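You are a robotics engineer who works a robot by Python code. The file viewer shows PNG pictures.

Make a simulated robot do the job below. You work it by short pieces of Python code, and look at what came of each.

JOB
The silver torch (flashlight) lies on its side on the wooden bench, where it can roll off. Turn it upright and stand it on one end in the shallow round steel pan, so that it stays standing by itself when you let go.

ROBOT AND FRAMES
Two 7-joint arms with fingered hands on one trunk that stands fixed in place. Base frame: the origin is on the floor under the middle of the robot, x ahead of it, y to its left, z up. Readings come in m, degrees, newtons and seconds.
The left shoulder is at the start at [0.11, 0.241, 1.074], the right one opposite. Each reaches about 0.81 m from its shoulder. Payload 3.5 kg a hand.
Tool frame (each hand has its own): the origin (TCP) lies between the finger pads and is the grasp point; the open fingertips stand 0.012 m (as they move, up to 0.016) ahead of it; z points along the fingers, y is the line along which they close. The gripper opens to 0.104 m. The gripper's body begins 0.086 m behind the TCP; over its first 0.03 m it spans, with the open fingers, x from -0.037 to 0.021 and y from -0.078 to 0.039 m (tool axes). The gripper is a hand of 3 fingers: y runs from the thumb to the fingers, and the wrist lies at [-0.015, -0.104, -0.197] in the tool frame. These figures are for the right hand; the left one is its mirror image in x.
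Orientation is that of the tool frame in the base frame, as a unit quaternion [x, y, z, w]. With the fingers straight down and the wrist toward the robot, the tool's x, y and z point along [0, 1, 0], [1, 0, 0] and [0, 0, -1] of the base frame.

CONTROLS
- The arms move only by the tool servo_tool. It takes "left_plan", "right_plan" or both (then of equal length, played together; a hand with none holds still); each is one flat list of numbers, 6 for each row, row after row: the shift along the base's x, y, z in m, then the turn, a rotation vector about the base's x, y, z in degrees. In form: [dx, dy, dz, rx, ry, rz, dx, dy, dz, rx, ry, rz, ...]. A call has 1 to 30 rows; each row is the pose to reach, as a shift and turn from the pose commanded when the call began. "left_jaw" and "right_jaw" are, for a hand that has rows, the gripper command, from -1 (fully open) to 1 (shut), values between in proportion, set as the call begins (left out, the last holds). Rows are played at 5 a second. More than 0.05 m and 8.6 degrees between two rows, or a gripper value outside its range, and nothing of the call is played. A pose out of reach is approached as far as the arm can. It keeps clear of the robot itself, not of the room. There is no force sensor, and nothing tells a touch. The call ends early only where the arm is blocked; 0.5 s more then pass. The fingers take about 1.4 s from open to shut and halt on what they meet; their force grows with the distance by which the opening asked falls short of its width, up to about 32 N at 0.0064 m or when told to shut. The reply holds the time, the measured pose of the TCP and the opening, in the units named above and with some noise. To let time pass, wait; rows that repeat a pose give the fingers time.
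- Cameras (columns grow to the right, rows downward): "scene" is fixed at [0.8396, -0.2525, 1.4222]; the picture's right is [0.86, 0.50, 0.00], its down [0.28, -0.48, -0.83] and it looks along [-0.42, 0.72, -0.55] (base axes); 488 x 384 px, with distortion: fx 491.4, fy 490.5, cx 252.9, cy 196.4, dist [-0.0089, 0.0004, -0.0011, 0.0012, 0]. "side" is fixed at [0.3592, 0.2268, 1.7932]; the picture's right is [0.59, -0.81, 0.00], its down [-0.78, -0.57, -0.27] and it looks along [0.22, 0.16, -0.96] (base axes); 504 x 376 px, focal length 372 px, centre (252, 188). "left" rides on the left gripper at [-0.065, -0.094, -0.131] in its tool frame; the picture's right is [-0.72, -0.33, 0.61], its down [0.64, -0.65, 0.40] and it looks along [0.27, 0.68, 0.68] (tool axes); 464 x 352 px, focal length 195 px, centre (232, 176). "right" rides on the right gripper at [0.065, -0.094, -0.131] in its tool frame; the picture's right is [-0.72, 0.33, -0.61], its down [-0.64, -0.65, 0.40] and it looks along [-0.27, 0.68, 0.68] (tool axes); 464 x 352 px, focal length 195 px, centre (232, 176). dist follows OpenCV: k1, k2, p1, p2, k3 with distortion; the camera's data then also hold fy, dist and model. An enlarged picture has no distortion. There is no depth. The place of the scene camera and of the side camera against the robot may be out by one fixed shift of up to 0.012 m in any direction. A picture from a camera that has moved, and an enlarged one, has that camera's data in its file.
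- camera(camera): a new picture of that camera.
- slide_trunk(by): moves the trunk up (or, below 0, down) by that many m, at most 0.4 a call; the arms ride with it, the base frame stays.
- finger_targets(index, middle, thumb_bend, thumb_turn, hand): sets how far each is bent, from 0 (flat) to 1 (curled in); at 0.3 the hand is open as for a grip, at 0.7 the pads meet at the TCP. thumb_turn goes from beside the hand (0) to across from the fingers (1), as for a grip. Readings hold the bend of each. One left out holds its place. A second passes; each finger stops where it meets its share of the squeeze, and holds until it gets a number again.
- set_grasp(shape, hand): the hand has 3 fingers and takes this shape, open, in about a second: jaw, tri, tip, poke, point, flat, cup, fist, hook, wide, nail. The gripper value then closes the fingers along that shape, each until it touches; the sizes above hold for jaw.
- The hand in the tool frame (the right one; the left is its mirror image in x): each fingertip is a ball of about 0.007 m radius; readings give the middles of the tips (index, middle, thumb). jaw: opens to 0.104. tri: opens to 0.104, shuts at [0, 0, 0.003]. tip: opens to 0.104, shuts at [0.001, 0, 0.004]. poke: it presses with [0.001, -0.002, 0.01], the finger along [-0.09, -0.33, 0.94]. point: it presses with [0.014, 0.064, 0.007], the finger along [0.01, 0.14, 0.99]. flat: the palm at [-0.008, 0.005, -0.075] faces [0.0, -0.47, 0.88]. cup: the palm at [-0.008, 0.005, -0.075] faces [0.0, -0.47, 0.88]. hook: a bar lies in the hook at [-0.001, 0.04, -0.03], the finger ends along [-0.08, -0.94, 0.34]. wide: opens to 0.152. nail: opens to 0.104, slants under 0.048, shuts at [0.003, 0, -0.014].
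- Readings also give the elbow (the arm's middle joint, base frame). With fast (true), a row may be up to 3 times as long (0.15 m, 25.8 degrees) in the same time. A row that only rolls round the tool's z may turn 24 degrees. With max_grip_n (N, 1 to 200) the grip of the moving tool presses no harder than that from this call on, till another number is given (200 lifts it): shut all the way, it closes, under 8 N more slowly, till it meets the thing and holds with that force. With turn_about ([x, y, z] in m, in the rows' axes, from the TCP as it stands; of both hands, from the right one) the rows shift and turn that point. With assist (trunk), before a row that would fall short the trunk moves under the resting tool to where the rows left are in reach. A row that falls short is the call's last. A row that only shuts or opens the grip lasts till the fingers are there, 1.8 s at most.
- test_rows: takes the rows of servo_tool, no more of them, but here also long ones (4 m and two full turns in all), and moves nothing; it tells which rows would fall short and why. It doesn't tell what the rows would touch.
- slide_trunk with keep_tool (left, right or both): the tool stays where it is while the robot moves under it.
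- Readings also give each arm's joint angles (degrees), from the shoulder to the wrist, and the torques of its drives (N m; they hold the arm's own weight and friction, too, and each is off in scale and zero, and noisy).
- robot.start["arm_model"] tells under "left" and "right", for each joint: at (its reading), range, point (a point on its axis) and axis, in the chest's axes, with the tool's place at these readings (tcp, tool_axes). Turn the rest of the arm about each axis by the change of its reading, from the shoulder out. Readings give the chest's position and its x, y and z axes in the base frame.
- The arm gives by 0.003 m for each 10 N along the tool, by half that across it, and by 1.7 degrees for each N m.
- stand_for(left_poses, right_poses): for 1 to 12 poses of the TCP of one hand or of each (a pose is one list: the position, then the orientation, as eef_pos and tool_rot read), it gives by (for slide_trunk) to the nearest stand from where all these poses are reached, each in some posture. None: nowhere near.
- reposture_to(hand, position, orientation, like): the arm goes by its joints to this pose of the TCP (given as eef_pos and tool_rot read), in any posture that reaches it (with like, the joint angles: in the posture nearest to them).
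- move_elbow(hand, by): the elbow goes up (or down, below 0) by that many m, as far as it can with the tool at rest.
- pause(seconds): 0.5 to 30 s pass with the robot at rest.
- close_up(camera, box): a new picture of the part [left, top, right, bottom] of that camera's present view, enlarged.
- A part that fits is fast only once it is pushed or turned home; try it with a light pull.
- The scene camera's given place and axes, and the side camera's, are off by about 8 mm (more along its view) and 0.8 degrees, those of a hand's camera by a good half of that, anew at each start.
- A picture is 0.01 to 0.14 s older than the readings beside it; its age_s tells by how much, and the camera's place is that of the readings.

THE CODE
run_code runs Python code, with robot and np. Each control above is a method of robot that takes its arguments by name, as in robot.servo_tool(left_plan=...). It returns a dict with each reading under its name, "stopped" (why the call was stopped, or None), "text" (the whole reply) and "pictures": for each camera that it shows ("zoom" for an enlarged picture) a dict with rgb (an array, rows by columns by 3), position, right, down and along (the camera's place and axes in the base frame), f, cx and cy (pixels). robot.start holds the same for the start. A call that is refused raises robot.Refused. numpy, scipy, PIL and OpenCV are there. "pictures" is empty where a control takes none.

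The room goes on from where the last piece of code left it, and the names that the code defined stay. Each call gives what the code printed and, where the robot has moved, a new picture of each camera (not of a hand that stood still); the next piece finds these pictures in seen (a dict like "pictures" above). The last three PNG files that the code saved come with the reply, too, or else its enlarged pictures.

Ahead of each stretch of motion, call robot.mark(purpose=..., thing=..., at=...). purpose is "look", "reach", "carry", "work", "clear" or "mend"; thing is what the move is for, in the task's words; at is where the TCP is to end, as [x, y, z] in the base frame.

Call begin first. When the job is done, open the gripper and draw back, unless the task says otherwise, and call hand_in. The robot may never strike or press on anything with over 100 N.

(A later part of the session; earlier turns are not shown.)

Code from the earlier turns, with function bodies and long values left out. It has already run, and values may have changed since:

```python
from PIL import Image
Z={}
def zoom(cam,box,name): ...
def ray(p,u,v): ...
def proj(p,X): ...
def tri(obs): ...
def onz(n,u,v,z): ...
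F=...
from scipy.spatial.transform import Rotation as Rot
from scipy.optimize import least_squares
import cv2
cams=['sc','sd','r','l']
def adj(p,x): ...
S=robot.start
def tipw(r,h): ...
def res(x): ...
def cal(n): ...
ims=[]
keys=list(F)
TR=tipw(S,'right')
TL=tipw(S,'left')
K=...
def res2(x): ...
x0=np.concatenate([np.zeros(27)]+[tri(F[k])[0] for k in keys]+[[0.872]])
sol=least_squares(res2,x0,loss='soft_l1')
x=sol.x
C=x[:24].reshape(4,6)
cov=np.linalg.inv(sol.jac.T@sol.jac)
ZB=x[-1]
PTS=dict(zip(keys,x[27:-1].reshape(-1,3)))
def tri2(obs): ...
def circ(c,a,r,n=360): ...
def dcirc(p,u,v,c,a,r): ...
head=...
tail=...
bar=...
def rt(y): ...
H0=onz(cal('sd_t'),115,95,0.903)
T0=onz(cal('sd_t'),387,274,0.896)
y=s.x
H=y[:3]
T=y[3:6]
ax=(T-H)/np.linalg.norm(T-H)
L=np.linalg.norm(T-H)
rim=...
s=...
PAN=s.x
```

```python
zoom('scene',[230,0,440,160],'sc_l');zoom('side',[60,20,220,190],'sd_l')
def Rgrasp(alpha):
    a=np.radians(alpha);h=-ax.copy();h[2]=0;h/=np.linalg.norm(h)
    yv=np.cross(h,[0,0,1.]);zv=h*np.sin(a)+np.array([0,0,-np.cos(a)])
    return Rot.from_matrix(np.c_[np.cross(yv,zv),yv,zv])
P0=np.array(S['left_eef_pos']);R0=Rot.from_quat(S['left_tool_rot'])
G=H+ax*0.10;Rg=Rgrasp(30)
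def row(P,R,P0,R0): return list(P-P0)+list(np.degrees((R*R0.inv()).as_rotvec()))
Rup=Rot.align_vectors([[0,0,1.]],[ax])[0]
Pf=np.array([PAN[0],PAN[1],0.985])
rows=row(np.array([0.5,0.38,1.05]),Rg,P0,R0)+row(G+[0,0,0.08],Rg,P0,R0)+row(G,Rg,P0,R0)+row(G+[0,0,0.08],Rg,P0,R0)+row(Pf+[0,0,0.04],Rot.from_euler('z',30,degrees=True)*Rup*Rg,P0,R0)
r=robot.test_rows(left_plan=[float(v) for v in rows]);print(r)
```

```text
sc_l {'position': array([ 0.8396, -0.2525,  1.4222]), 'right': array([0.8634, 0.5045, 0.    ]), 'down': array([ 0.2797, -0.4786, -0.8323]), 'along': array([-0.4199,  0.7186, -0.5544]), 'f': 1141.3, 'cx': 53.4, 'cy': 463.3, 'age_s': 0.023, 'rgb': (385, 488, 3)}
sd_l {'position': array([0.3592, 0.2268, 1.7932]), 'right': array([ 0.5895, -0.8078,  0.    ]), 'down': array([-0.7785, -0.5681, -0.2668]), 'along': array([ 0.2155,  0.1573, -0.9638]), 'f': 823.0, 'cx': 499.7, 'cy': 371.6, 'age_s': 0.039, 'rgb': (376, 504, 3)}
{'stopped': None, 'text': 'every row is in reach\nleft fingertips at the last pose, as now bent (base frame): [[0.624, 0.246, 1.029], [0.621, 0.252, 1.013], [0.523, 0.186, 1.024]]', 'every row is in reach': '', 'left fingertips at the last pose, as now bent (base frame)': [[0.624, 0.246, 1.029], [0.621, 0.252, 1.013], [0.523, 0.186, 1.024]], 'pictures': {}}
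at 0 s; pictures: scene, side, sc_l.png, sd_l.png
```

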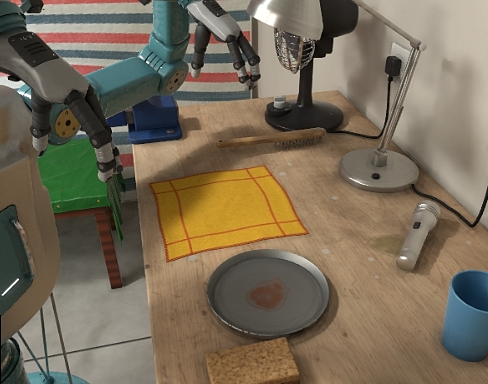

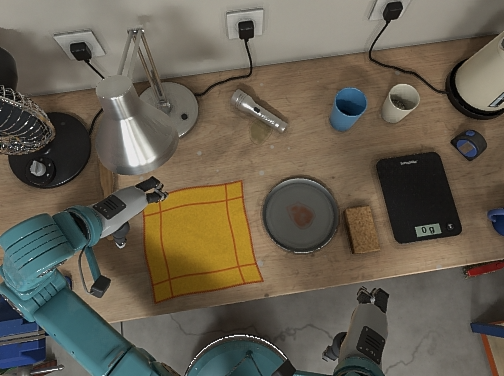

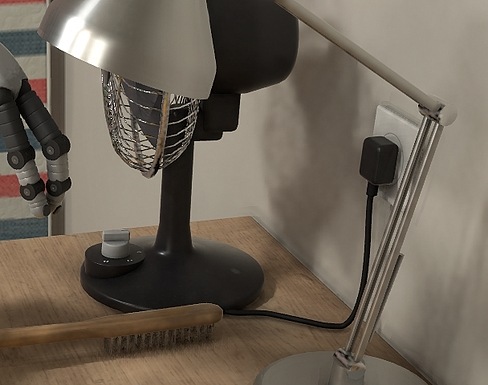

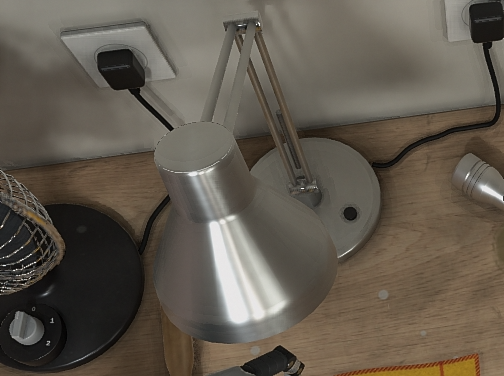

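```python
sp=[('sc_l',38,32),('sc_l',70,55),('sc_l',130,80),('sc_l',200,99),('sd_l',155,285),('sd_l',180,328),('sd_l',240,343),('sd_l',300,322),('sd_l',337,260),('l_0',133,76),('l_0',122,120),('l_0',100,93)]
s=least_squares(lambda y:[dcirc(cal(n),u,v,y[:3],np.array([y[3],y[4],1.]),y[5]) for n,u,v in sp],[0.45,0.51,1.2,0.1,0.3,0.07],x_scale=[.001]*3+[.01,.01,.001],loss='soft_l1')
print(s.x,np.round(s.fun,1));SH=s.x
rimp=circ(SH[:3],np.array([SH[3],SH[4],1.]),SH[5],36);print(rimp.min(0),rimp.max(0))
AM=S['arm_model']['left']
def fk(q,rd=S):
    Cp=np.array(rd['chest position']);Ca=np.array(rd['chest axes']).T
    R=np.eye(3);t=np.zeros(3);pts=[]
    for i in range(7):
        p=np.array(AM['point'][i]);a=np.array(AM['axis'][i]);a=a/np.linalg.norm(a)
        pts.append(Cp+Ca@(R@p+t))
        Ri=Rot.from_rotvec(a*np.radians(q[i]-AM['at'][i])).as_matrix()
        t=R@(p-Ri@p)+t;R=R@Ri
    return Cp+Ca@(R@np.array(AM['tcp'])+t),Rot.from_matrix(Ca@R@np.array(AM['tool_axes']).T),np.array(pts)
q0=np.array(S['left_joint angles'])
print(fk(q0)[0],fk(q0)[2])
lo,hi=np.array(AM['range']).T
def ik(P,R,qi,ez=None,w=0.0005):
    def f(q):
        p,r,pts=fk(q)
        o=list((p-P)*100)+list((r*R.inv()).as_rotvec()*30)+list((q-qi)*w)
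        if ez is not None:o.append((pts[3][2]-ez)*10)
        return o
    s=least_squares(f,np.clip(qi,lo+.1,hi-.1),bounds=(lo,hi));return s.x,np.linalg.norm(s.fun[:6])
from scipy.spatial.transform import Slerp
def sim(way,q,n=10):
    for (Pa,Ra),(Pb,Rb) in zip(way[:-1],way[1:]):
        sl=Slerp([0,1],Rot.concatenate([Ra,Rb]))
        for t in np.linspace(0,1,n+1)[1:]:
            q,e=ik(Pa+(Pb-Pa)*t,sl(t),q)
        pts=fk(q)[2];print(np.round(q),round(e,3),'elbow',pts[3],'wrist',pts[5])
    return q
for al in(20,35):
  for yaw in(0,30,60):
    print(al,yaw);Rg=Rgrasp(al);Rf=Rot.from_euler('z',yaw,degrees=True)*Rup*Rg
    sim([(P0,R0),(np.array([0.5,0.38,1.05]),Rg),(G,Rg),(G+[0,0,0.06],Rg),(Pf,Rf)],q0,6)
```

```text
[0.4377 0.5053 1.2126 0.3116 0.207  0.0671] [3.4 2.4 0.3 2.1 0.  0.8 0.3 1.1 0.1 0.7 1.9 1.5]
[0.3735 0.4395 1.1891] [0.5017 0.5711 1.2361]
[0.3418 0.4533 1.1126] [[0.1108 0.1733 1.0745]
 [0.1108 0.2403 1.0745]
 [0.1094 0.3303 1.0647]
 [0.119  0.5431 1.0672]
 [0.1606 0.5374 1.1509]
 [0.2373 0.4686 1.3097]
 [0.2703 0.4685 1.2659]]
20 0
[-17. 113.  56. 120.  79. -87.  42.] 0.0 elbow [0.1963 0.5092 1.1848] wrist [0.3977 0.3229 1.2405]
[-59. 142.  57.  56.  81. -49.  22.] 0.0 elbow [0.3565 0.4086 1.1304] wrist [0.6319 0.3803 1.0889]
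[-54. 143.  59.  53.  85. -55.  16.] 0.0 elbow [0.353  0.4042 1.1537] wrist [0.6319 0.3803 1.1489]
[-66. 104.  71. 108. 164. -18.   0.] 0.082 elbow [0.2118 0.5259 1.0818] wrist [0.46   0.4064 1.032 ]
20 30
[-17. 113.  56. 120.  79. -87.  42.] 0.0 elbow [0.1963 0.5092 1.1848] wrist [0.3977 0.3229 1.2405]
[-59. 142.  57.  56.  81. -49.  22.] 0.0 elbow [0.3565 0.4086 1.1304] wrist [0.6319 0.3803 1.0889]
[-54. 143.  59.  53.  85. -55.  16.] 0.0 elbow [0.353  0.4042 1.1537] wrist [0.6319 0.3803 1.1489]
[-66. 101.  70. 133.   6. -34. 164.] 0.0 elbow [0.1966 0.5308 1.0788] wrist [0.381  0.3256 1.0313]
20 60
[-17. 113.  56. 120.  79. -87.  42.] 0.0 elbow [0.1963 0.5092 1.1848] wrist [0.3977 0.3229 1.2405]
[-59. 142.  57.  56.  81. -49.  22.] 0.0 elbow [0.3565 0.4086 1.1304] wrist [0.6319 0.3803 1.0889]
[-54. 143.  59.  53.  85. -55.  16.] 0.0 elbow [0.353  0.4042 1.1537] wrist [0.6319 0.3803 1.1489]
[-66. 117.  75. 141.  14. -86. 172.] 2.981 elbow [0.2736 0.495  1.0942] wrist [0.3578 0.2306 1.0575]
35 0
[-19. 120.  55. 124.  71. -93.  44.] 0.0 elbow [0.2199 0.4898 1.2073] wrist [0.3994 0.2754 1.2203]
[-59. 146.  54.  60.  65. -55.  31.] 0.0 elbow [0.3672 0.3913 1.1314] wrist [0.6337 0.3328 1.0686]
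[-54. 146.  56.  59.  70. -60.  24.] 0.0 elbow [0.3611 0.3901 1.1564] wrist [0.6337 0.3328 1.1286]
[-61. 105.  74. 110. 117. -25.  42.] 0.0 elbow [0.2164 0.5237 1.0933] wrist [0.4609 0.3882 1.0794]
35 30
[-19. 120.  55. 124.  71. -93.  44.] 0.0 elbow [0.2199 0.4898 1.2073] wrist [0.3994 0.2754 1.2203]
[-59. 146.  54.  60.  65. -55.  31.] 0.0 elbow [0.3672 0.3913 1.1314] wrist [0.6337 0.3328 1.0686]
[-54. 146.  56.  59.  70. -60.  24.] 0.0 elbow [0.3611 0.3901 1.1564] wrist [0.6337 0.3328 1.1286]
[-60. 105.  74. 132.  36. -45. 136.] 0.0 elbow [0.2123 0.525  1.0949] wrist [0.3909 0.31   1.0795]
35 60
[-19. 120.  55. 124.  71. -93.  44.] 0.0 elbow [0.2199 0.4898 1.2073] wrist [0.3994 0.2754 1.2203]
[-59. 146.  54.  60.  65. -55.  31.] 0.0 elbow [0.3672 0.3913 1.1314] wrist [0.6337 0.3328 1.0686]
[-54. 146.  56.  59.  70. -60.  24.] 0.0 elbow [0.3611 0.3901 1.1564] wrist [0.6337 0.3328 1.1286]
[-60. 124.  74. 138.  30. -91. 169.] 0.0 elbow [0.2974 0.4749 1.1188] wrist [0.3693 0.2072 1.0795]
at 0 s; pictures: none, as the robot has not moved
```

```python
ALPHA=35;Rg=Rgrasp(ALPHA);zt=Rg.apply([0,0,1.])
SG=0.105
A=H+ax*SG
G=A-zt*0.007
Ppre=G-zt*0.065
def bez(Ps,t):
    Ps=[np.array(p,float) for p in Ps]
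    while len(Ps)>1: Ps=[a+(b-a)*t for a,b in zip(Ps[:-1],Ps[1:])]
    return Ps[0]
def ease(t): t=np.clip(t,0,1);return t*t*(3-2*t)
def curve(Ps,Ra,Rb,n,r0=0,r1=1):
    tt=np.linspace(0,1,400);pp=np.array([bez(Ps,t) for t in tt]);sl=np.r_[0,np.cumsum(np.linalg.norm(np.diff(pp,axis=0),axis=1))];sl/=sl[-1]
    S_=Slerp([0,1],Rot.concatenate([Ra,Rb]));out=[]
    for k in range(1,n+1):
        u=k/n;u=0.3*u+0.7*ease(u)
        out.append((bez(Ps,np.interp(u,sl,tt)),S_(float(np.clip((u-r0)/(r1-r0),0,1)))))
    return out
def plan(way,Pc,Rc): return [float(v) for P,R in way for v in row(P,R,Pc,Rc)]
way=curve([P0,(0.35,0.33,1.07),(0.62,0.33,1.05),Ppre],R0,Rg,18,0,0.6)
def seg(a,b,n=8): return np.array([a+(b-a)*t for t in np.linspace(0,1,n)])
def check(way,q,ez=None,rd=S):
    for P,R in way:
        q,e=ik(P,R,q,ez);pts=fk(q,rd)[2]
        body=np.vstack([seg(pts[1],pts[3]),seg(pts[3],pts[5]),seg(pts[5],P+R.apply([0,-0.02,-0.09]))])
        fing=P+R.apply(np.array([[0.02,0.07,0],[0.025,0.07,-0.04],[0.028,0.04,-0.09],[0.028,0.02,-0.12]]))
        d=np.linalg.norm(body[:,None]-rimp[None],axis=2).min()-0.05;d2=np.linalg.norm(fing[:,None]-rimp[None],axis=2).min()
        print(P,np.round(q),round(e,2),'el',np.round(pts[3],3),'lamp %.3f %.3f'%(d,d2))
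    return q
check([(P0,R0)]+way,q0)
print(robot.test_rows(left_plan=plan(way,P0,R0))['text'],G)
```

```text
[0.3409 0.4524 1.1119] [   4.   84.   74.  118.   99. -115.   24.] 0.0 el [0.118 0.543 1.067] lamp 0.024 0.018
[0.3423 0.4422 1.1084] [   4.   84.   73.  120.   99. -114.   26.] 0.0 el [0.118 0.543 1.069] lamp 0.029 0.023
[0.3469 0.4275 1.103 ] [   3.   85.   72.  124.   99. -113.   29.] 0.0 el [0.12  0.543 1.075] lamp 0.037 0.030
[0.357  0.4104 1.0963] [   2.   88.   70.  127.   98. -110.   33.] 0.0 el [0.124 0.543 1.088] lamp 0.046 0.040
[0.374  0.3934 1.0888] [  -1.   92.   68.  130.   95. -106.   36.] 0.0 el [0.131 0.541 1.107] lamp 0.054 0.052
[0.3972 0.3788 1.0809] [  -4.   97.   65.  131.   92. -102.   40.] 0.0 el [0.143 0.536 1.132] lamp 0.061 0.066
[0.4252 0.3673 1.0728] [ -9. 104.  63. 130.  88. -97.  43.] 0.0 el [0.161 0.527 1.159] lamp 0.070 0.084
[0.4564 0.3591 1.0645] [-13. 111.  61. 128.  83. -94.  45.] 0.0 el [0.184 0.513 1.183] lamp 0.081 0.105
[0.4896 0.3538 1.0559] [-18. 118.  59. 123.  79. -91.  46.] 0.0 el [0.211 0.496 1.203] lamp 0.070 0.130
[0.5238 0.3513 1.0468] [-23. 124.  57. 118.  74. -89.  47.] 0.0 el [0.238 0.476 1.216] lamp 0.058 0.156
[0.5579 0.3512 1.0372] [-27. 130.  56. 112.  71. -87.  46.] 0.0 el [0.265 0.455 1.222] lamp 0.049 0.184
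[0.591  0.3532 1.027 ] [-32. 134.  55. 105.  69. -83.  45.] 0.0 el [0.287 0.439 1.221] lamp 0.042 0.208
[0.6223 0.357  1.0162] [-36. 138.  55.  97.  68. -79.  43.] 0.0 el [0.304 0.427 1.215] lamp 0.036 0.229
[0.6511 0.3623 1.0049] [-39. 140.  55.  90.  67. -76.  41.] 0.0 el [0.321 0.414 1.207] lamp 0.035 0.250
[0.6766 0.3684 0.9935] [-43. 143.  55.  83.  67. -72.  38.] 0.0 el [0.335 0.403 1.197] lamp 0.037 0.269
[0.6981 0.3751 0.9823] [-47. 145.  55.  76.  68. -69.  35.] 0.0 el [0.348 0.392 1.187] lamp 0.042 0.286
[0.7153 0.3815 0.972 ] [-50. 147.  57.  69.  67. -67.  33.] 0.0 el [0.358 0.384 1.174] lamp 0.049 0.300
[0.728  0.3871 0.9633] [-56. 147.  64.  64.  63. -68.  29.] 0.0 el [0.367 0.383 1.152] lamp 0.060 0.312
[0.736  0.3911 0.9572] [-61. 147.  72.  61.  59. -69.  26.] 0.0 el [0.372 0.382 1.134] lamp 0.071 0.319
every row is in reach
left fingertips at the last pose, as now bent (base frame): [[0.794, 0.391, 0.951], [0.794, 0.406, 0.96], [0.677, 0.391, 0.956]] [0.7346 0.4284 0.9039]
at 0 s; pictures: scene, side
```

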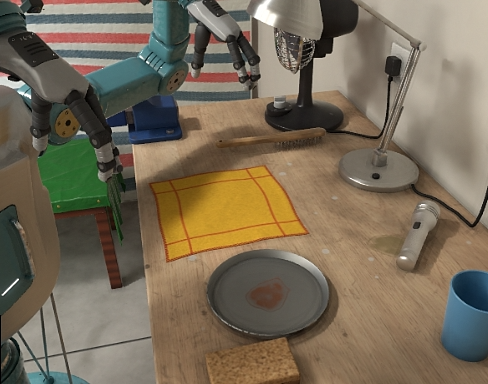

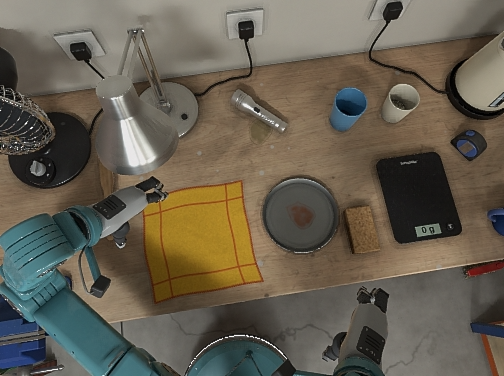

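```python
shp=fk(q0)[2][1]
def elbows(P,R,shp=shp):
    W=P+R.apply([0.015,-0.104,-0.197]);d=np.linalg.norm(W-shp);a=(W-shp)/d
    l1,l2=0.304,0.281;x=(l1*l1-l2*l2+d*d)/(2*d);r=np.sqrt(max(l1*l1-x*x,0))
    return W,circ(shp+a*x,a,r,73)
for P,R in way:
    W,E=elbows(P,R)
    d=min(np.linalg.norm(np.vstack([seg(shp,e),seg(e,W)])[:,None]-rimp[None],axis=2).min() for e in E)
    print(P,'W',W,'worst lamp (axis dist) %.3f'%d,'lowest elbow',E[E[:,2].argmin()])
```

```text
[0.3423 0.4422 1.1084] W [0.2381 0.4531 1.3056] worst lamp (axis dist) 0.103 lowest elbow [0.2584 0.5022 1.0296]
[0.3469 0.4275 1.103 ] W [0.2428 0.4312 1.3006] worst lamp (axis dist) 0.110 lowest elbow [0.2803 0.4883 1.028 ]
[0.357  0.4104 1.0963] W [0.2532 0.4048 1.2939] worst lamp (axis dist) 0.119 lowest elbow [0.301  0.4723 1.0253]
[0.374  0.3934 1.0888] W [0.2704 0.3767 1.2858] worst lamp (axis dist) 0.125 lowest elbow [0.3367 0.4361 1.0193]
[0.3972 0.3788 1.0809] W [0.2939 0.3496 1.2766] worst lamp (axis dist) 0.127 lowest elbow [0.3703 0.3842 1.0085]
[0.4252 0.3673 1.0728] W [0.3223 0.3245 1.2663] worst lamp (axis dist) 0.126 lowest elbow [0.3794 0.3571 0.9931]
[0.4564 0.3591 1.0645] W [0.354  0.302  1.2546] worst lamp (axis dist) 0.119 lowest elbow [0.3907 0.3066 0.976 ]
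[0.4896 0.3538 1.0559] W [0.3878 0.2822 1.2413] worst lamp (axis dist) 0.112 lowest elbow [0.3908 0.2722 0.9605]
[0.5238 0.3513 1.0468] W [0.4226 0.2653 1.2263] worst lamp (axis dist) 0.102 lowest elbow [0.3855 0.2707 0.9479]
[0.5579 0.3512 1.0372] W [0.4574 0.2513 1.2098] worst lamp (axis dist) 0.094 lowest elbow [0.3825 0.2565 0.939 ]
[0.591  0.3532 1.027 ] W [0.4908 0.2487 1.197 ] worst lamp (axis dist) 0.089 lowest elbow [0.382  0.2549 0.938 ]
[0.6223 0.357  1.0162] W [0.5222 0.2525 1.1862] worst lamp (axis dist) 0.085 lowest elbow [0.3842 0.2408 0.9416]
[0.6511 0.3623 1.0049] W [0.5509 0.2577 1.1749] worst lamp (axis dist) 0.083 lowest elbow [0.3868 0.2457 0.9471]
[0.6766 0.3684 0.9935] W [0.5764 0.2639 1.1635] worst lamp (axis dist) 0.086 lowest elbow [0.3897 0.2506 0.9539]
[0.6981 0.3751 0.9823] W [0.5979 0.2706 1.1523] worst lamp (axis dist) 0.091 lowest elbow [0.3925 0.2553 0.9612]
[0.7153 0.3815 0.972 ] W [0.6151 0.277  1.1419] worst lamp (axis dist) 0.097 lowest elbow [0.395  0.2595 0.9682]
[0.728  0.3871 0.9633] W [0.6278 0.2826 1.1333] worst lamp (axis dist) 0.104 lowest elbow [0.3969 0.2629 0.9743]
[0.736  0.3911 0.9572] W [0.6358 0.2866 1.1271] worst lamp (axis dist) 0.109 lowest elbow [0.3982 0.2653 0.9786]
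at 0 s; pictures: none, as the robot has not moved
```

```python
robot.mark(purpose='reach',thing='silver torch',at=[float(v) for v in G])
r=robot.servo_tool(left_plan=plan(way,P0,R0),left_jaw=-0.25)
Pc,Rc=way[-1]
print(r['text']);print(Pc,Rc.as_quat())
```

```text
t: 4.1
left_eef_pos: [0.7348, 0.3913, 0.9578]
left_tool_rot: [0.661, 0.688, 0.207, -0.217]
left_width: 0.0646
left_shape: jaw
left_bend: [0.45, 0.45, 0.46, 0.99]
left_fingertips: [[-0.0066, 0.0392, 0.0039], [0.0108, 0.0406, 0.0048], [-0.0004, -0.0408, 0.0034]]
left_joint angles: [-62.1, 146.7, 75.6, 60.5, 56.7, -71.1, 24.4]
left_joint torques: [14.43, 0.46, 5.02, -0.68, -0.57, 0.1, 0.16]
left_elbow: [0.3743, 0.3834, 1.1242]
right_eef_pos: [0.4052, 0.0549, 1.1584]
right_tool_rot: [0.707, 0.707, 0.001, 0.0]
right_width: 0.1036
right_shape: jaw
right_bend: [0.3, 0.3, 0.3, 0.97]
right_fingertips: [[0.0058, 0.0586, 0.0027], [-0.0105, 0.0584, 0.004], [-0.0006, -0.0589, 0.0006]]
right_joint angles: [139.0, 0.0, -65.5, 92.6, -91.8, 114.6, -88.3]
right_joint torques: [10.33, 2.23, 2.59, -2.17, -0.61, -0.14, 0.01]
right_elbow: [0.354, -0.2129, 1.2513]
left joints allow a turn about the tool's z of: [20.0, 0.0]
trunk travel left (down, up): [-0.173, 0.581]
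chest position: [0.0898, -0.0001, 1.0779]
chest axes: [[0.9673, 0.0, -0.2537], [0.0, 1.0, 0.0], [0.2537, 0.0, 0.9673]]
[0.736  0.3911 0.9572] [ 0.6617  0.6868  0.2086 -0.2166]
at 4 s; pictures: scene, left, side
```

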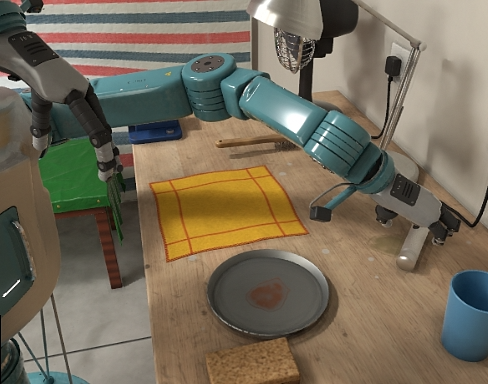

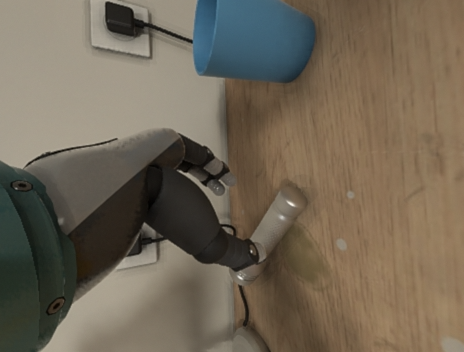

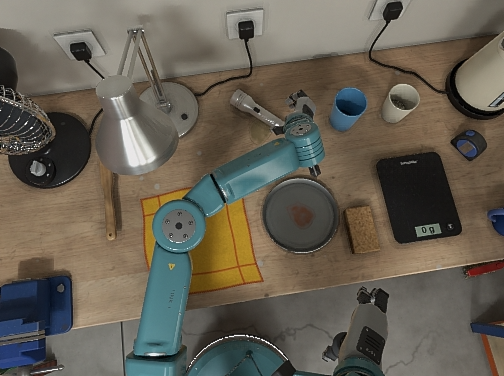

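```python
r1=r
zoom('left',[190,150,370,300],'l2_t');zoom('scene',[360,175,480,280],'sc_t1');zoom('side',[220,75,330,155],'sd_t1')
RL0=Rot.from_quat(S['left_tool_rot'])
def calL(p,rd,Cl=None):
    Cl=C[3] if Cl is None else Cl
    D=Rot.from_quat(rd['left_tool_rot'])*RL0.inv()
    return adj(p,np.r_[D.apply(Cl[:3]),D.apply(Cl[3:])])
def draw(p,H,ax,tips=None,pts=(),k=2):
    im=cv2.resize(p['rgb'],None,fx=k,fy=k,interpolation=cv2.INTER_CUBIC)
    for s_,rr in((0,0.0226),(0.065,0.0145),(0.105,0.0145),(L,0.0146)):
        cv2.polylines(im,[np.int32(proj(p,circ(H+ax*s_,ax,rr,60))*k)],True,(0,255,0),1)
    if tips is not None:
        for X in tips:
            u,v=proj(p,X)[0]*k;cv2.circle(im,(int(u),int(v)),int(k*p['f']*0.007/((X-p['position'])@p['along'])),(255,0,0),1)
    for X in pts:
        u,v=proj(p,X)[0]*k;cv2.drawMarker(im,(int(u),int(v)),(0,0,255),0,10)
    return im
for n,p in(('a',calL(Z['l2_t'],r1)),('b',cal('sc_t1')),('c',cal('sd_t1'))):
    Image.fromarray(draw(p,H,ax,tipw(r1,'left'),[PTS['spot1'],PTS['spot4']])).save(n+'.png')
```

```text
l2_t {'position': array([0.6467, 0.26  , 1.0281]), 'right': array([-0.318 , -0.2538, -0.9135]), 'down': array([-0.6822,  0.7303,  0.0347]), 'along': array([ 0.6583,  0.6343, -0.4054]), 'f': 458.1, 'cx': 119.4, 'cy': 61.0, 'age_s': 0.056, 'rgb': (352, 464, 3)}
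sc_t1 {'position': array([ 0.8396, -0.2525,  1.4222]), 'right': array([0.8634, 0.5045, 0.    ]), 'down': array([ 0.2797, -0.4786, -0.8323]), 'along': array([-0.4199,  0.7186, -0.5544]), 'f': 1796.4, 'cx': -367.1, 'cy': 78.2, 'age_s': 0.04, 'rgb': (385, 488, 3)}
sd_t1 {'position': array([0.3592, 0.2268, 1.7932]), 'right': array([ 0.5895, -0.8078,  0.    ]), 'down': array([-0.7785, -0.5681, -0.2668]), 'along': array([ 0.2155,  0.1573, -0.9638]), 'f': 1704.9, 'cx': 146.6, 'cy': 522.5, 'age_s': 0.023, 'rgb': (376, 504, 3)}
at 4 s; pictures: a.png, b.png, c.png
```

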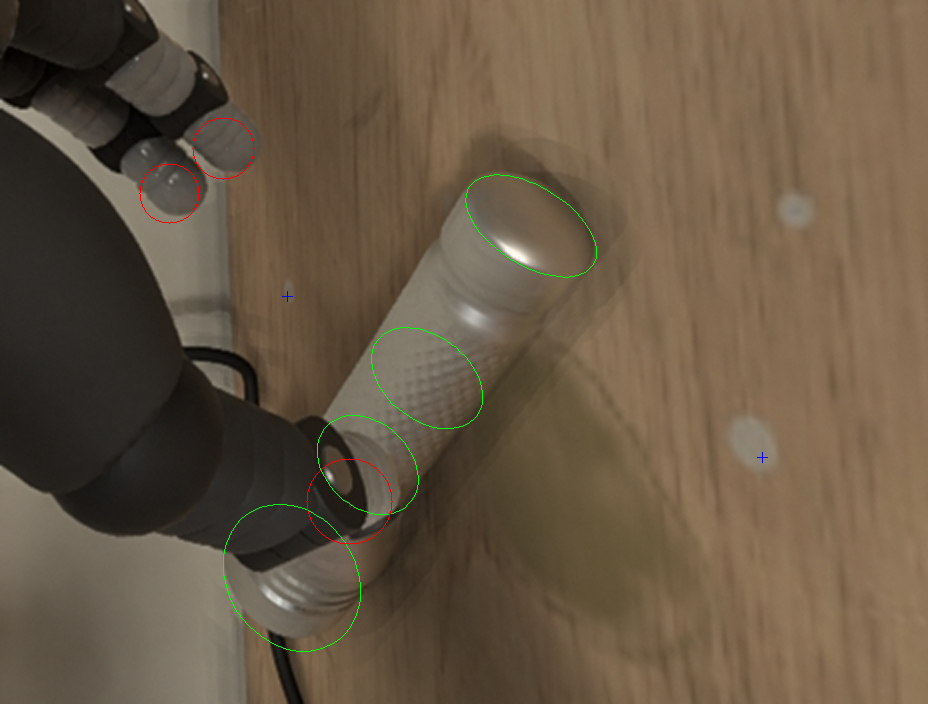

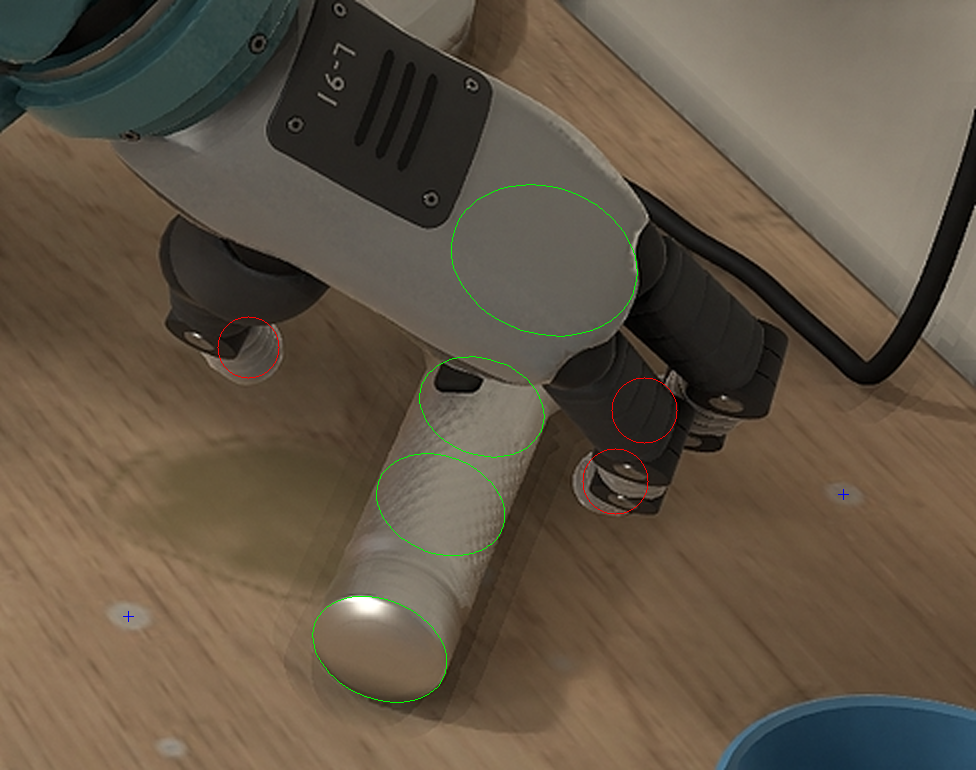

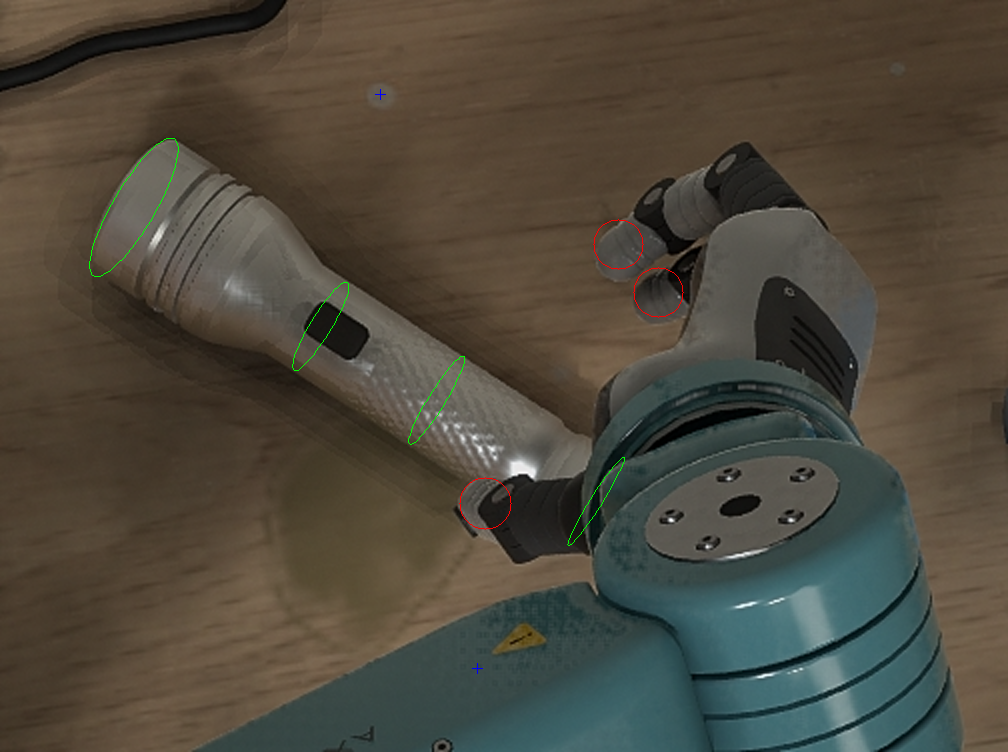

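```python
G=A+np.array([0.001,-0.003,0.0028])
print(G)
way=[(Pc+(G-Pc)*u,Rg) for u in(0.25,0.55,0.8,0.95,1.0)]
t=robot.test_rows(left_plan=plan(way,Pc,Rc))['text'];print(t)
assert 'every row is in reach' in t
robot.mark(purpose='reach',thing='silver torch',at=[float(v) for v in G])
r=robot.servo_tool(left_plan=plan(way,Pc,Rc))
Pc,Rc=way[-1]
print(r['stopped'],r['left_eef_pos'],r['left_tool_rot'],r['left_joint angles'])
if r['stopped'] is None and np.linalg.norm(np.array(r['left_eef_pos'])-G)<0.003:
    r=robot.servo_tool(left_plan=[0]*6,left_jaw=1,max_grip_n=25)
    print(r['text'])
r2=r
zoom('left',[150,120,330,270],'l3_t');zoom('scene',[360,175,480,280],'sc_t2');zoom('side',[220,75,330,155],'sd_t2')
for n,p in(('a',calL(Z['l3_t'],r2)),('b',cal('sc_t2')),('c',cal('sd_t2'))):
    Image.fromarray(draw(p,H,ax,tipw(r2,'left'),[PTS['spot1'],PTS['spot4']])).save(n+'.png')
```

```text
[0.7354 0.4294 0.901 ]
every row is in reach
left fingertips at the last pose, as now bent (base frame): [[0.775, 0.429, 0.894], [0.775, 0.443, 0.904], [0.694, 0.431, 0.899]]
None [0.7348, 0.4294, 0.9006] [0.661, 0.688, 0.208, -0.216] [-65.1, 144.3, 66.8, 59.3, 57.8, -60.8, 28.0]
t: 7.8
left_eef_pos: [0.7349, 0.4292, 0.9008]
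left_tool_rot: [0.661, 0.687, 0.208, -0.217]
left_width: 0.0201
left_shape: jaw
left_bend: [0.63, 0.64, 0.59, 1.0]
left_fingertips: [[-0.007, 0.0163, 0.0036], [0.0119, 0.0152, 0.003], [0.0001, -0.0215, 0.0019]]
left_joint angles: [-65.1, 144.3, 66.8, 59.3, 57.8, -60.9, 28.0]
left_joint torques: [15.01, 0.94, 4.88, -1.2, -0.56, 0.09, 0.07]
left_elbow: [0.3679, 0.3964, 1.1123]
right_eef_pos: [0.4073, 0.0545, 1.1576]
right_tool_rot: [0.707, 0.707, 0.001, 0.0]
right_width: 0.1036
right_shape: jaw
right_bend: [0.3, 0.3, 0.3, 0.97]
right_fingertips: [[0.0058, 0.0586, 0.0027], [-0.0105, 0.0584, 0.004], [-0.0006, -0.0589, 0.0006]]
right_joint angles: [138.1, 0.2, -66.0, 93.3, -92.1, 114.1, -88.0]
right_joint torques: [11.25, 2.37, 3.16, -2.62, -0.55, -0.03, -0.05]
right_elbow: [0.3519, -0.2141, 1.2519]
left joints allow a turn about the tool's z of: [30.0, -10.0]
trunk travel left (down, up): [-0.173, 0.581]
chest position: [0.0899, -0.0002, 1.0813]
chest axes: [[0.9686, 0.0, -0.2487], [0.0, 1.0, 0.0], [0.2487, 0.0, 0.9686]]
l3_t {'position': array([0.6461, 0.2974, 0.972 ]), 'right': array([-0.3166, -0.2499, -0.9151]), 'down': array([-0.6833,  0.7292,  0.0372]), 'along': array([ 0.6579,  0.637 , -0.4016]), 'f': 458.1, 'cx': 213.2, 'cy': 131.4, 'age_s': 0.034, 'rgb': (352, 464, 3)}
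sc_t2 {'position': array([ 0.8396, -0.2525,  1.4222]), 'right': array([0.8634, 0.5045, 0.    ]), 'down': array([ 0.2797, -0.4786, -0.8323]), 'along': array([-0.4199,  0.7186, -0.5544]), 'f': 1796.4, 'cx': -367.1, 'cy': 78.2, 'age_s': 0.052, 'rgb': (385, 488, 3)}
sd_t2 {'position': array([0.3592, 0.2268, 1.7932]), 'right': array([ 0.5895, -0.8078,  0.    ]), 'down': array([-0.7785, -0.5681, -0.2668]), 'along': array([ 0.2155,  0.1573, -0.9638]), 'f': 1704.9, 'cx': 146.6, 'cy': 522.5, 'age_s': 0.035, 'rgb': (376, 504, 3)}
at 8 s; pictures: scene, left, side, a.png, b.png, c.png
```

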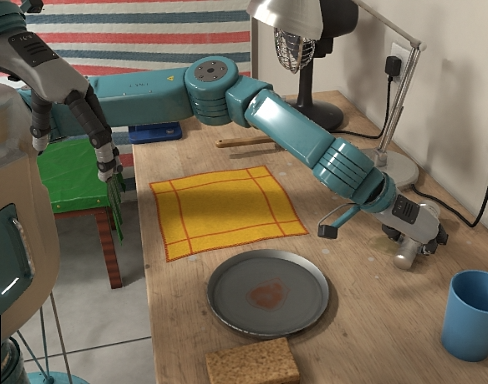

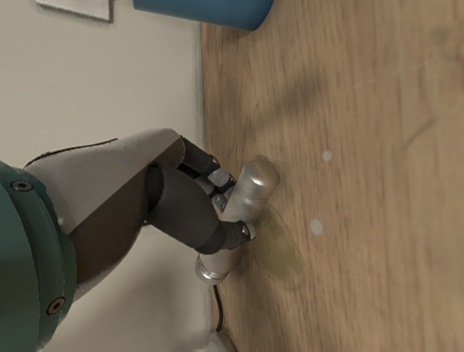

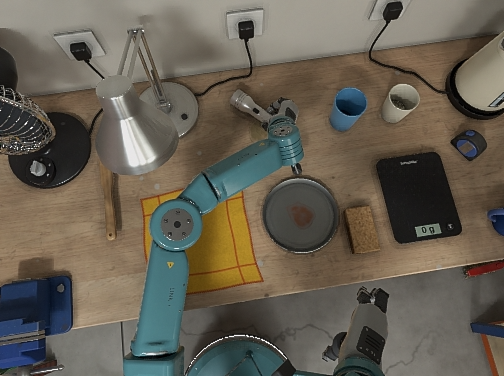

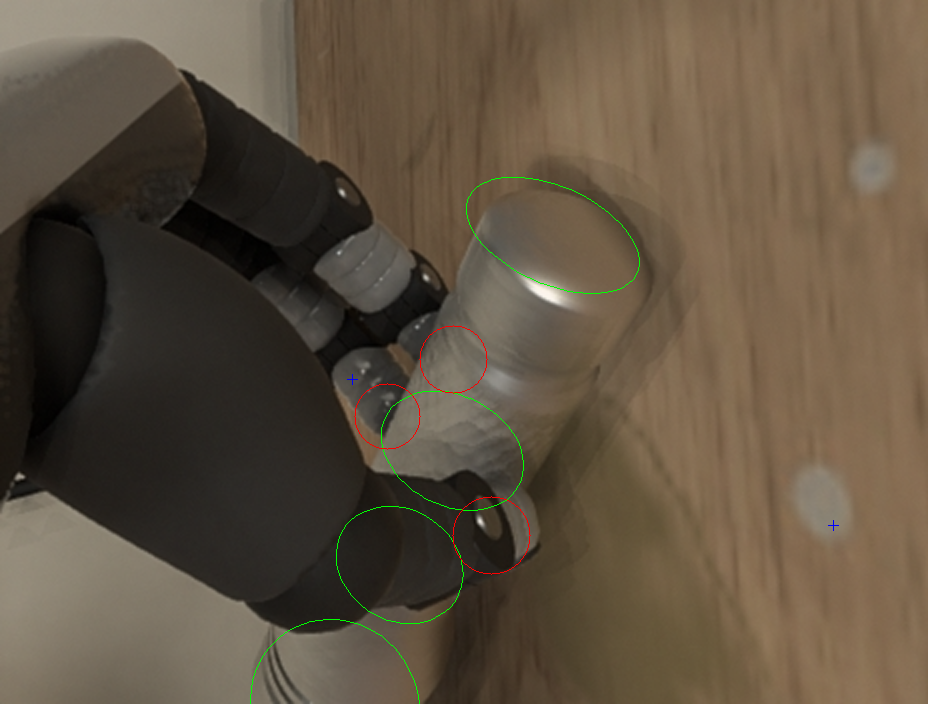

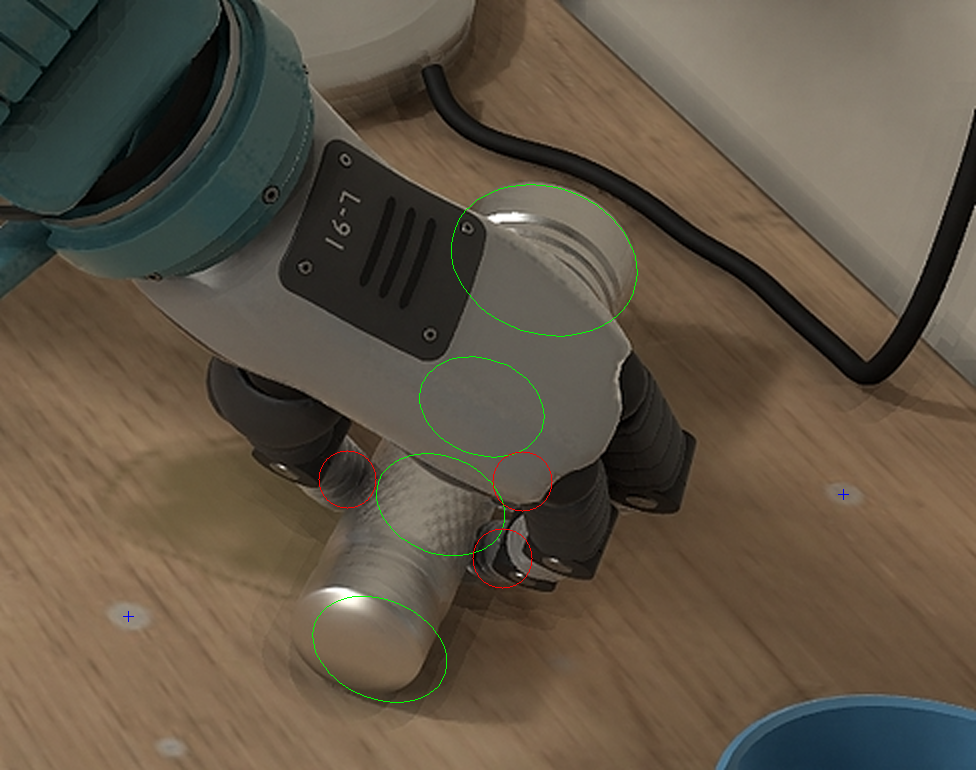

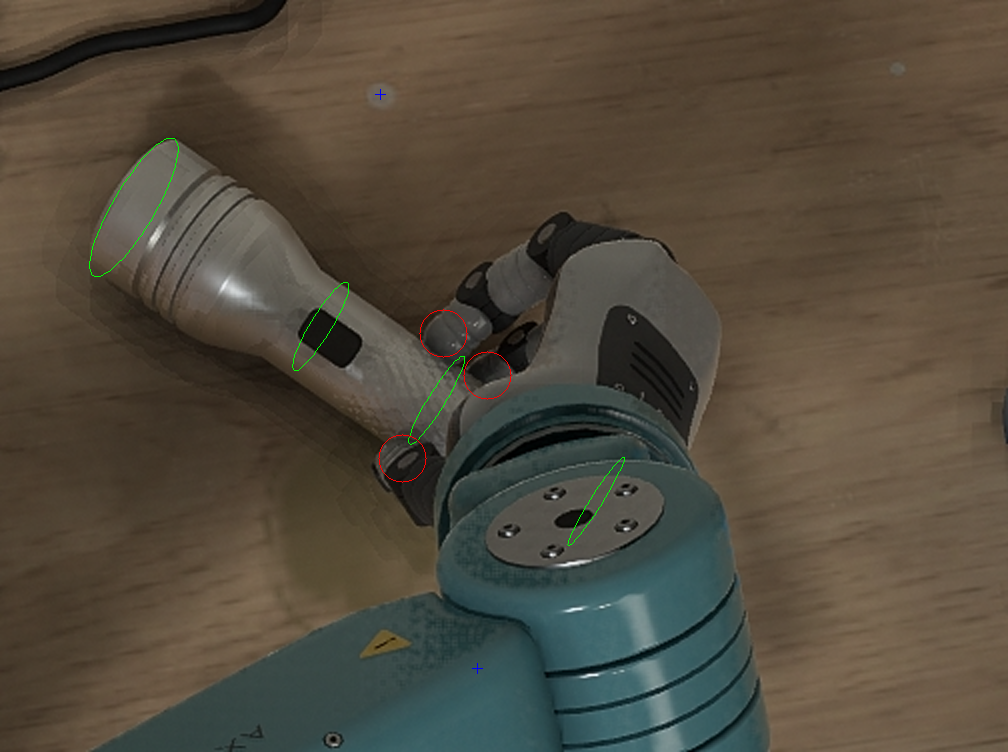

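```python
ax1=(T+[-0.0035,0,0]-H);ax1/=np.linalg.norm(ax1)
Pm=np.array(r2['left_eef_pos']);Rm=Rot.from_quat(r2['left_tool_rot'])
Ht=Rm.inv().apply(H-Pm);at=Rm.inv().apply(ax1);print(Ht,at)
ZF=0.884
def final(yaw,Ht,at,h):
    Rf=Rot.from_euler('z',yaw,degrees=True)*Rot.align_vectors([[0,0,1.]],[Rg.apply(at)])[0]*Rg
    return np.array([PAN[0],PAN[1],ZF+h])-Rf.apply(Ht),Rf
q=np.array(r2['left_joint angles'])
P1=Pc+np.array([-0.004,-0.002,0.035])
for yaw in(5,15):
    Pf,Rf=final(yaw,Ht,at,0.03)
    way=curve([P1,P1+[-0.01,-0.01,0.07],Pf+[0.04,0.06,0.035],Pf],Rg,Rf,18,0.0,0.95)
    print('yaw',yaw);check([(P1,Rg)]+way,q,rd=r2)
    print('head low',[round(circ(P+R.apply(Ht),R.apply(at),0.0226)[:,2].min(),3) for P,R in way])
```

```text
[ 0.0893 -0.0002  0.061 ] [-0.8395 -0.0235 -0.5428]
yaw 5
[0.7314 0.4274 0.936 ] [-61. 143.  68.  62.  59. -64.  26.] 0.0 el [0.361 0.4   1.131] lamp 0.066 0.310
[0.7302 0.4261 0.9425] [-60. 142.  69.  62.  61. -64.  25.] 0.0 el [0.358 0.403 1.133] lamp 0.061 0.304
[0.7275 0.4229 0.9518] [-59. 141.  70.  62.  64. -65.  24.] 0.0 el [0.354 0.408 1.137] lamp 0.053 0.296
[0.7227 0.4173 0.9627] [-58. 140.  72.  63.  67. -65.  23.] 0.0 el [0.349 0.414 1.141] lamp 0.044 0.285
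[0.7159 0.4089 0.974 ] [-57. 138.  74.  64.  71. -66.  23.] 0.0 el [0.342 0.422 1.145] lamp 0.032 0.272
[0.7071 0.398  0.9852] [-56. 136.  77.  66.  75. -67.  24.] 0.0 el [0.334 0.431 1.148] lamp 0.021 0.259
[0.6969 0.3851 0.9956] [-56. 133.  79.  69.  79. -67.  25.] 0.0 el [0.324 0.441 1.149] lamp 0.012 0.246
[0.6854 0.3705 1.0051] [-55. 130.  81.  72.  83. -67.  27.] 0.0 el [0.314 0.452 1.148] lamp 0.001 0.232
[0.673  0.3547 1.0134] [-55. 127.  83.  75.  87. -67.  30.] 0.0 el [0.303 0.463 1.145] lamp -0.005 0.220
[0.6602 0.3381 1.0203] [-56. 124.  85.  79.  91. -65.  33.] 0.0 el [0.292 0.474 1.14 ] lamp -0.010 0.209
[0.6472 0.3211 1.0259] [-56. 121.  87.  83.  95. -63.  37.] 0.0 el [0.279 0.484 1.134] lamp -0.012 0.199
[0.6343 0.3042 1.03  ] [-58. 118.  88.  88.  98. -60.  41.] 0.0 el [0.267 0.494 1.127] lamp -0.007 0.192
[0.6218 0.2877 1.0325] [-59. 115.  89.  92. 102. -55.  44.] 0.0 el [0.255 0.503 1.119] lamp -0.004 0.188
[0.6102 0.272  1.0334] [-61. 112.  90.  97. 104. -51.  47.] 0.0 el [0.243 0.51  1.111] lamp 0.007 0.187
[0.5996 0.2576 1.0328] [-63. 109.  90. 101. 106. -45.  50.] 0.0 el [0.232 0.516 1.104] lamp 0.021 0.190
[0.5905 0.2449 1.0309] [-65. 107.  90. 105. 108. -40.  52.] 0.0 el [0.223 0.52  1.098] lamp 0.034 0.196
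[0.5831 0.2344 1.028 ] [-66. 105.  89. 107. 110. -35.  53.] 0.0 el [0.216 0.523 1.094] lamp 0.049 0.203
[0.5776 0.2265 1.0248] [-66. 105.  88. 110. 108. -33.  55.] 0.0 el [0.214 0.524 1.093] lamp 0.058 0.208
[0.5742 0.2213 1.0221] [-66. 105.  88. 111. 106. -33.  57.] 0.0 el [0.213 0.525 1.093] lamp 0.063 0.211
head low [np.float64(0.917), np.float64(0.92), np.float64(0.923), np.float64(0.925), np.float64(0.926), np.float64(0.927), np.float64(0.926), np.float64(0.925), np.float64(0.925), np.float64(0.924), np.float64(0.923), np.float64(0.923), np.float64(0.922), np.float64(0.922), np.float64(0.921), np.float64(0.92), np.float64(0.917), np.float64(0.914)]
yaw 15
[0.7314 0.4274 0.936 ] [-61. 143.  68.  62.  59. -64.  26.] 0.0 el [0.361 0.4   1.131] lamp 0.066 0.310
[0.7302 0.4261 0.9425] [-60. 142.  69.  62.  61. -64.  25.] 0.0 el [0.358 0.403 1.133] lamp 0.061 0.304
[0.7275 0.423  0.9518] [-59. 141.  70.  62.  63. -65.  25.] 0.0 el [0.354 0.408 1.137] lamp 0.053 0.295
[0.7227 0.4173 0.9627] [-58. 140.  72.  64.  66. -65.  25.] 0.0 el [0.348 0.415 1.142] lamp 0.044 0.283
[0.7158 0.4089 0.974 ] [-57. 138.  74.  65.  69. -66.  26.] 0.0 el [0.341 0.423 1.145] lamp 0.033 0.270
[0.707  0.3981 0.9852] [-56. 135.  76.  68.  73. -67.  28.] 0.0 el [0.332 0.433 1.148] lamp 0.023 0.256
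[0.6967 0.3852 0.9956] [-55. 132.  78.  71.  76. -67.  30.] 0.0 el [0.321 0.444 1.149] lamp 0.014 0.241
[0.6852 0.3706 1.0051] [-55. 129.  80.  75.  79. -67.  34.] 0.0 el [0.31  0.456 1.148] lamp 0.004 0.227
[0.6728 0.3549 1.0134] [-54. 126.  82.  79.  82. -66.  38.] 0.0 el [0.298 0.467 1.145] lamp -0.001 0.213
[0.6599 0.3383 1.0203] [-55. 123.  84.  84.  85. -64.  43.] 0.0 el [0.285 0.479 1.141] lamp -0.004 0.200
[0.6468 0.3214 1.0259] [-55. 119.  85.  89.  88. -62.  48.] 0.0 el [0.271 0.49  1.134] lamp -0.004 0.189
[0.6339 0.3045 1.03  ] [-56. 116.  87.  94.  90. -58.  54.] 0.0 el [0.258 0.499 1.127] lamp 0.002 0.181
[0.6214 0.288  1.0325] [-57. 113.  87.  99.  91. -54.  59.] 0.0 el [0.244 0.508 1.12 ] lamp 0.008 0.176
[0.6097 0.2723 1.0334] [-59. 110.  88. 104.  91. -49.  65.] 0.0 el [0.232 0.515 1.113] lamp 0.019 0.176
[0.5991 0.258  1.0328] [-60. 107.  87. 109.  90. -44.  70.] 0.0 el [0.221 0.52  1.106] lamp 0.035 0.179
[0.59   0.2453 1.0309] [-62. 105.  87. 113.  88. -39.  76.] 0.0 el [0.211 0.525 1.1  ] lamp 0.050 0.185
[0.5826 0.2348 1.028 ] [-63. 103.  86. 116.  85. -34.  81.] 0.0 el [0.204 0.527 1.095] lamp 0.065 0.193
[0.5771 0.2269 1.0248] [-64. 103.  86. 118.  82. -33.  85.] 0.0 el [0.203 0.528 1.094] lamp 0.074 0.198
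[0.5736 0.2217 1.0221] [-64. 103.  86. 119.  80. -33.  88.] 0.0 el [0.203 0.528 1.094] lamp 0.079 0.202
head low [np.float64(0.917), np.float64(0.92), np.float64(0.923), np.float64(0.925), np.float64(0.926), np.float64(0.927), np.float64(0.926), np.float64(0.925), np.float64(0.925), np.float64(0.924), np.float64(0.923), np.float64(0.923), np.float64(0.922), np.float64(0.922), np.float64(0.921), np.float64(0.92), np.float64(0.917), np.float64(0.914)]
at 8 s; pictures: none, as the robot has not moved
```

```python
def evalw(way,q,rd,Ht,at):
    dl=[];low=[];mar=[];err=[];dr=[]
    RH=np.vstack([tipw(rd,'right'),seg(np.array([0.45,0.055,1.22]),np.array([0.31,0.04,1.35])),[[0.311,0.121,1.29]]])
    for P,R in way:
        q,e=ik(P,R,q);pts=fk(q,rd)[2]
        body=np.vstack([seg(pts[1],pts[3]),seg(pts[3],pts[5],14),seg(pts[5],P+R.apply([0,-0.02,-0.09])),[P+R.apply([-0.065,-0.094,-0.131])]])
        dl.append(np.linalg.norm(body[:,None]-rimp[None],axis=2).min()-0.05)
        dr.append(np.linalg.norm(body[:,None]-RH[None],axis=2).min())
        low.append(circ(P+R.apply(Ht),R.apply(at),0.0226)[:,2].min());mar.append(np.minimum(q-lo,hi-q).min());err.append(e)
    return 'lamp %.3f rh %.3f low %.3f margin %.1f err %.2f'%(min(dl),min(dr),min(low),min(mar),max(err)),np.round(q)
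def carry(yaw,r0,Ht,at,P1,n=18,h=0.025):
    Pf,Rf=final(yaw,Ht,at,h)
    tt=np.linspace(0,1,400);out=[]
    S_=Slerp([0,1],Rot.concatenate([Rg,Rf]))
    for k in range(1,n+1):
        u=k/n;w=0.25*u+0.75*ease(u)
        f=float(np.clip((w-r0)/(1-r0),0,1));f=0.5*f+0.5*ease(f)
        g=1-(1-w)**1.5
        R=S_(f);P=P1+(Pf-P1)*g
        lowrel=circ(R.apply(Ht),R.apply(at),0.0226)[:,2].min()
        z0=P1[2]+circ(Rg.apply(Ht),Rg.apply(at),0.0226)[:,2].min()
        P[2]=z0+(ZF+h-z0)*w+0.015*np.sin(np.pi*w)-lowrel
        out.append((P,R))
    return out
for yaw in(15,25):
    for r0 in(0,0.15,0.3):
        print(yaw,r0,*evalw(carry(yaw,r0,Ht,at,P1),q,r2,Ht,at))
```

```text
15 0 lamp 0.019 rh 0.193 low 0.909 margin 2.1 err 0.00 [-64. 103.  85. 120.  79. -32.  88.]
15 0.15 lamp 0.027 rh 0.175 low 0.909 margin 1.9 err 0.00 [-64. 103.  85. 120.  79. -32.  88.]
15 0.3 lamp 0.034 rh 0.154 low 0.909 margin 1.5 err 0.00 [-65. 103.  86. 120.  79. -32.  88.]
25 0 lamp 0.026 rh 0.181 low 0.909 margin 2.1 err 0.00 [-64. 103.  86. 127.  57. -40. 114.]
25 0.15 lamp 0.034 rh 0.167 low 0.909 margin 1.9 err 0.00 [-64. 103.  86. 127.  57. -40. 114.]
25 0.3 lamp 0.041 rh 0.149 low 0.909 margin 1.5 err 0.00 [-64. 103.  86. 127.  57. -40. 114.]
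at 8 s; pictures: none, as the robot has not moved
```

```python
Pf,Rf=final(25,Ht,at,0)
robot.mark(purpose='carry',thing='silver torch',at=[float(v) for v in Pf])
way=[(Pc+(P1-Pc)*u,Rg) for u in(0.2,0.55,1.0)]
r=robot.servo_tool(left_plan=plan(way,Pc,Rc));Pc,Rc=way[-1];r3=r
print(r['stopped'],r['left_eef_pos'],r['left_tool_rot'],r['left_width'],r['left_fingertips'],r['left_joint angles'])
Pm=np.array(r['left_eef_pos']);Rm=Rot.from_quat(r['left_tool_rot'])
zoom('left',[150,120,330,270],'l4_t');zoom('scene',[360,160,480,265],'sc_t3');zoom('side',[220,70,330,150],'sd_t3')
for n,p in(('a',calL(Z['l4_t'],r)),('b',cal('sc_t3')),('c',cal('sd_t3'))):
    Image.fromarray(draw(p,Pm+Rm.apply(Ht),Rm.apply(at),tipw(r,'left'))).save(n+'.png')
```

```text
None [0.7326, 0.4289, 0.9361] [0.661, 0.689, 0.206, -0.215] 0.0184 [[-0.007, 0.0163, 0.0036], [0.0125, 0.0142, 0.0039], [0.0001, -0.0215, 0.0019]] [-61.3, 143.7, 67.2, 60.3, 60.1, -63.5, 25.3]
l4_t {'position': array([0.6431, 0.2965, 1.0066]), 'right': array([-0.3159, -0.255 , -0.9139]), 'down': array([-0.6839,  0.7288,  0.033 ]), 'along': array([ 0.6577,  0.6354, -0.4047]), 'f': 458.1, 'cx': 213.2, 'cy': 131.4, 'age_s': 0.03, 'rgb': (352, 464, 3)}
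sc_t3 {'position': array([ 0.8396, -0.2525,  1.4222]), 'right': array([0.8634, 0.5045, 0.    ]), 'down': array([ 0.2797, -0.4786, -0.8323]), 'along': array([-0.4199,  0.7186, -0.5544]), 'f': 1796.4, 'cx': -367.1, 'cy': 133.2, 'age_s': 0.048, 'rgb': (385, 488, 3)}
sd_t3 {'position': array([0.3592, 0.2268, 1.7932]), 'right': array([ 0.5895, -0.8078,  0.    ]), 'down': array([-0.7785, -0.5681, -0.2668]), 'along': array([ 0.2155,  0.1573, -0.9638]), 'f': 1704.9, 'cx': 146.6, 'cy': 545.4, 'age_s': 0.031, 'rgb': (376, 504, 3)}
at 9 s; pictures: scene, left, side, a.png, b.png, c.png
```

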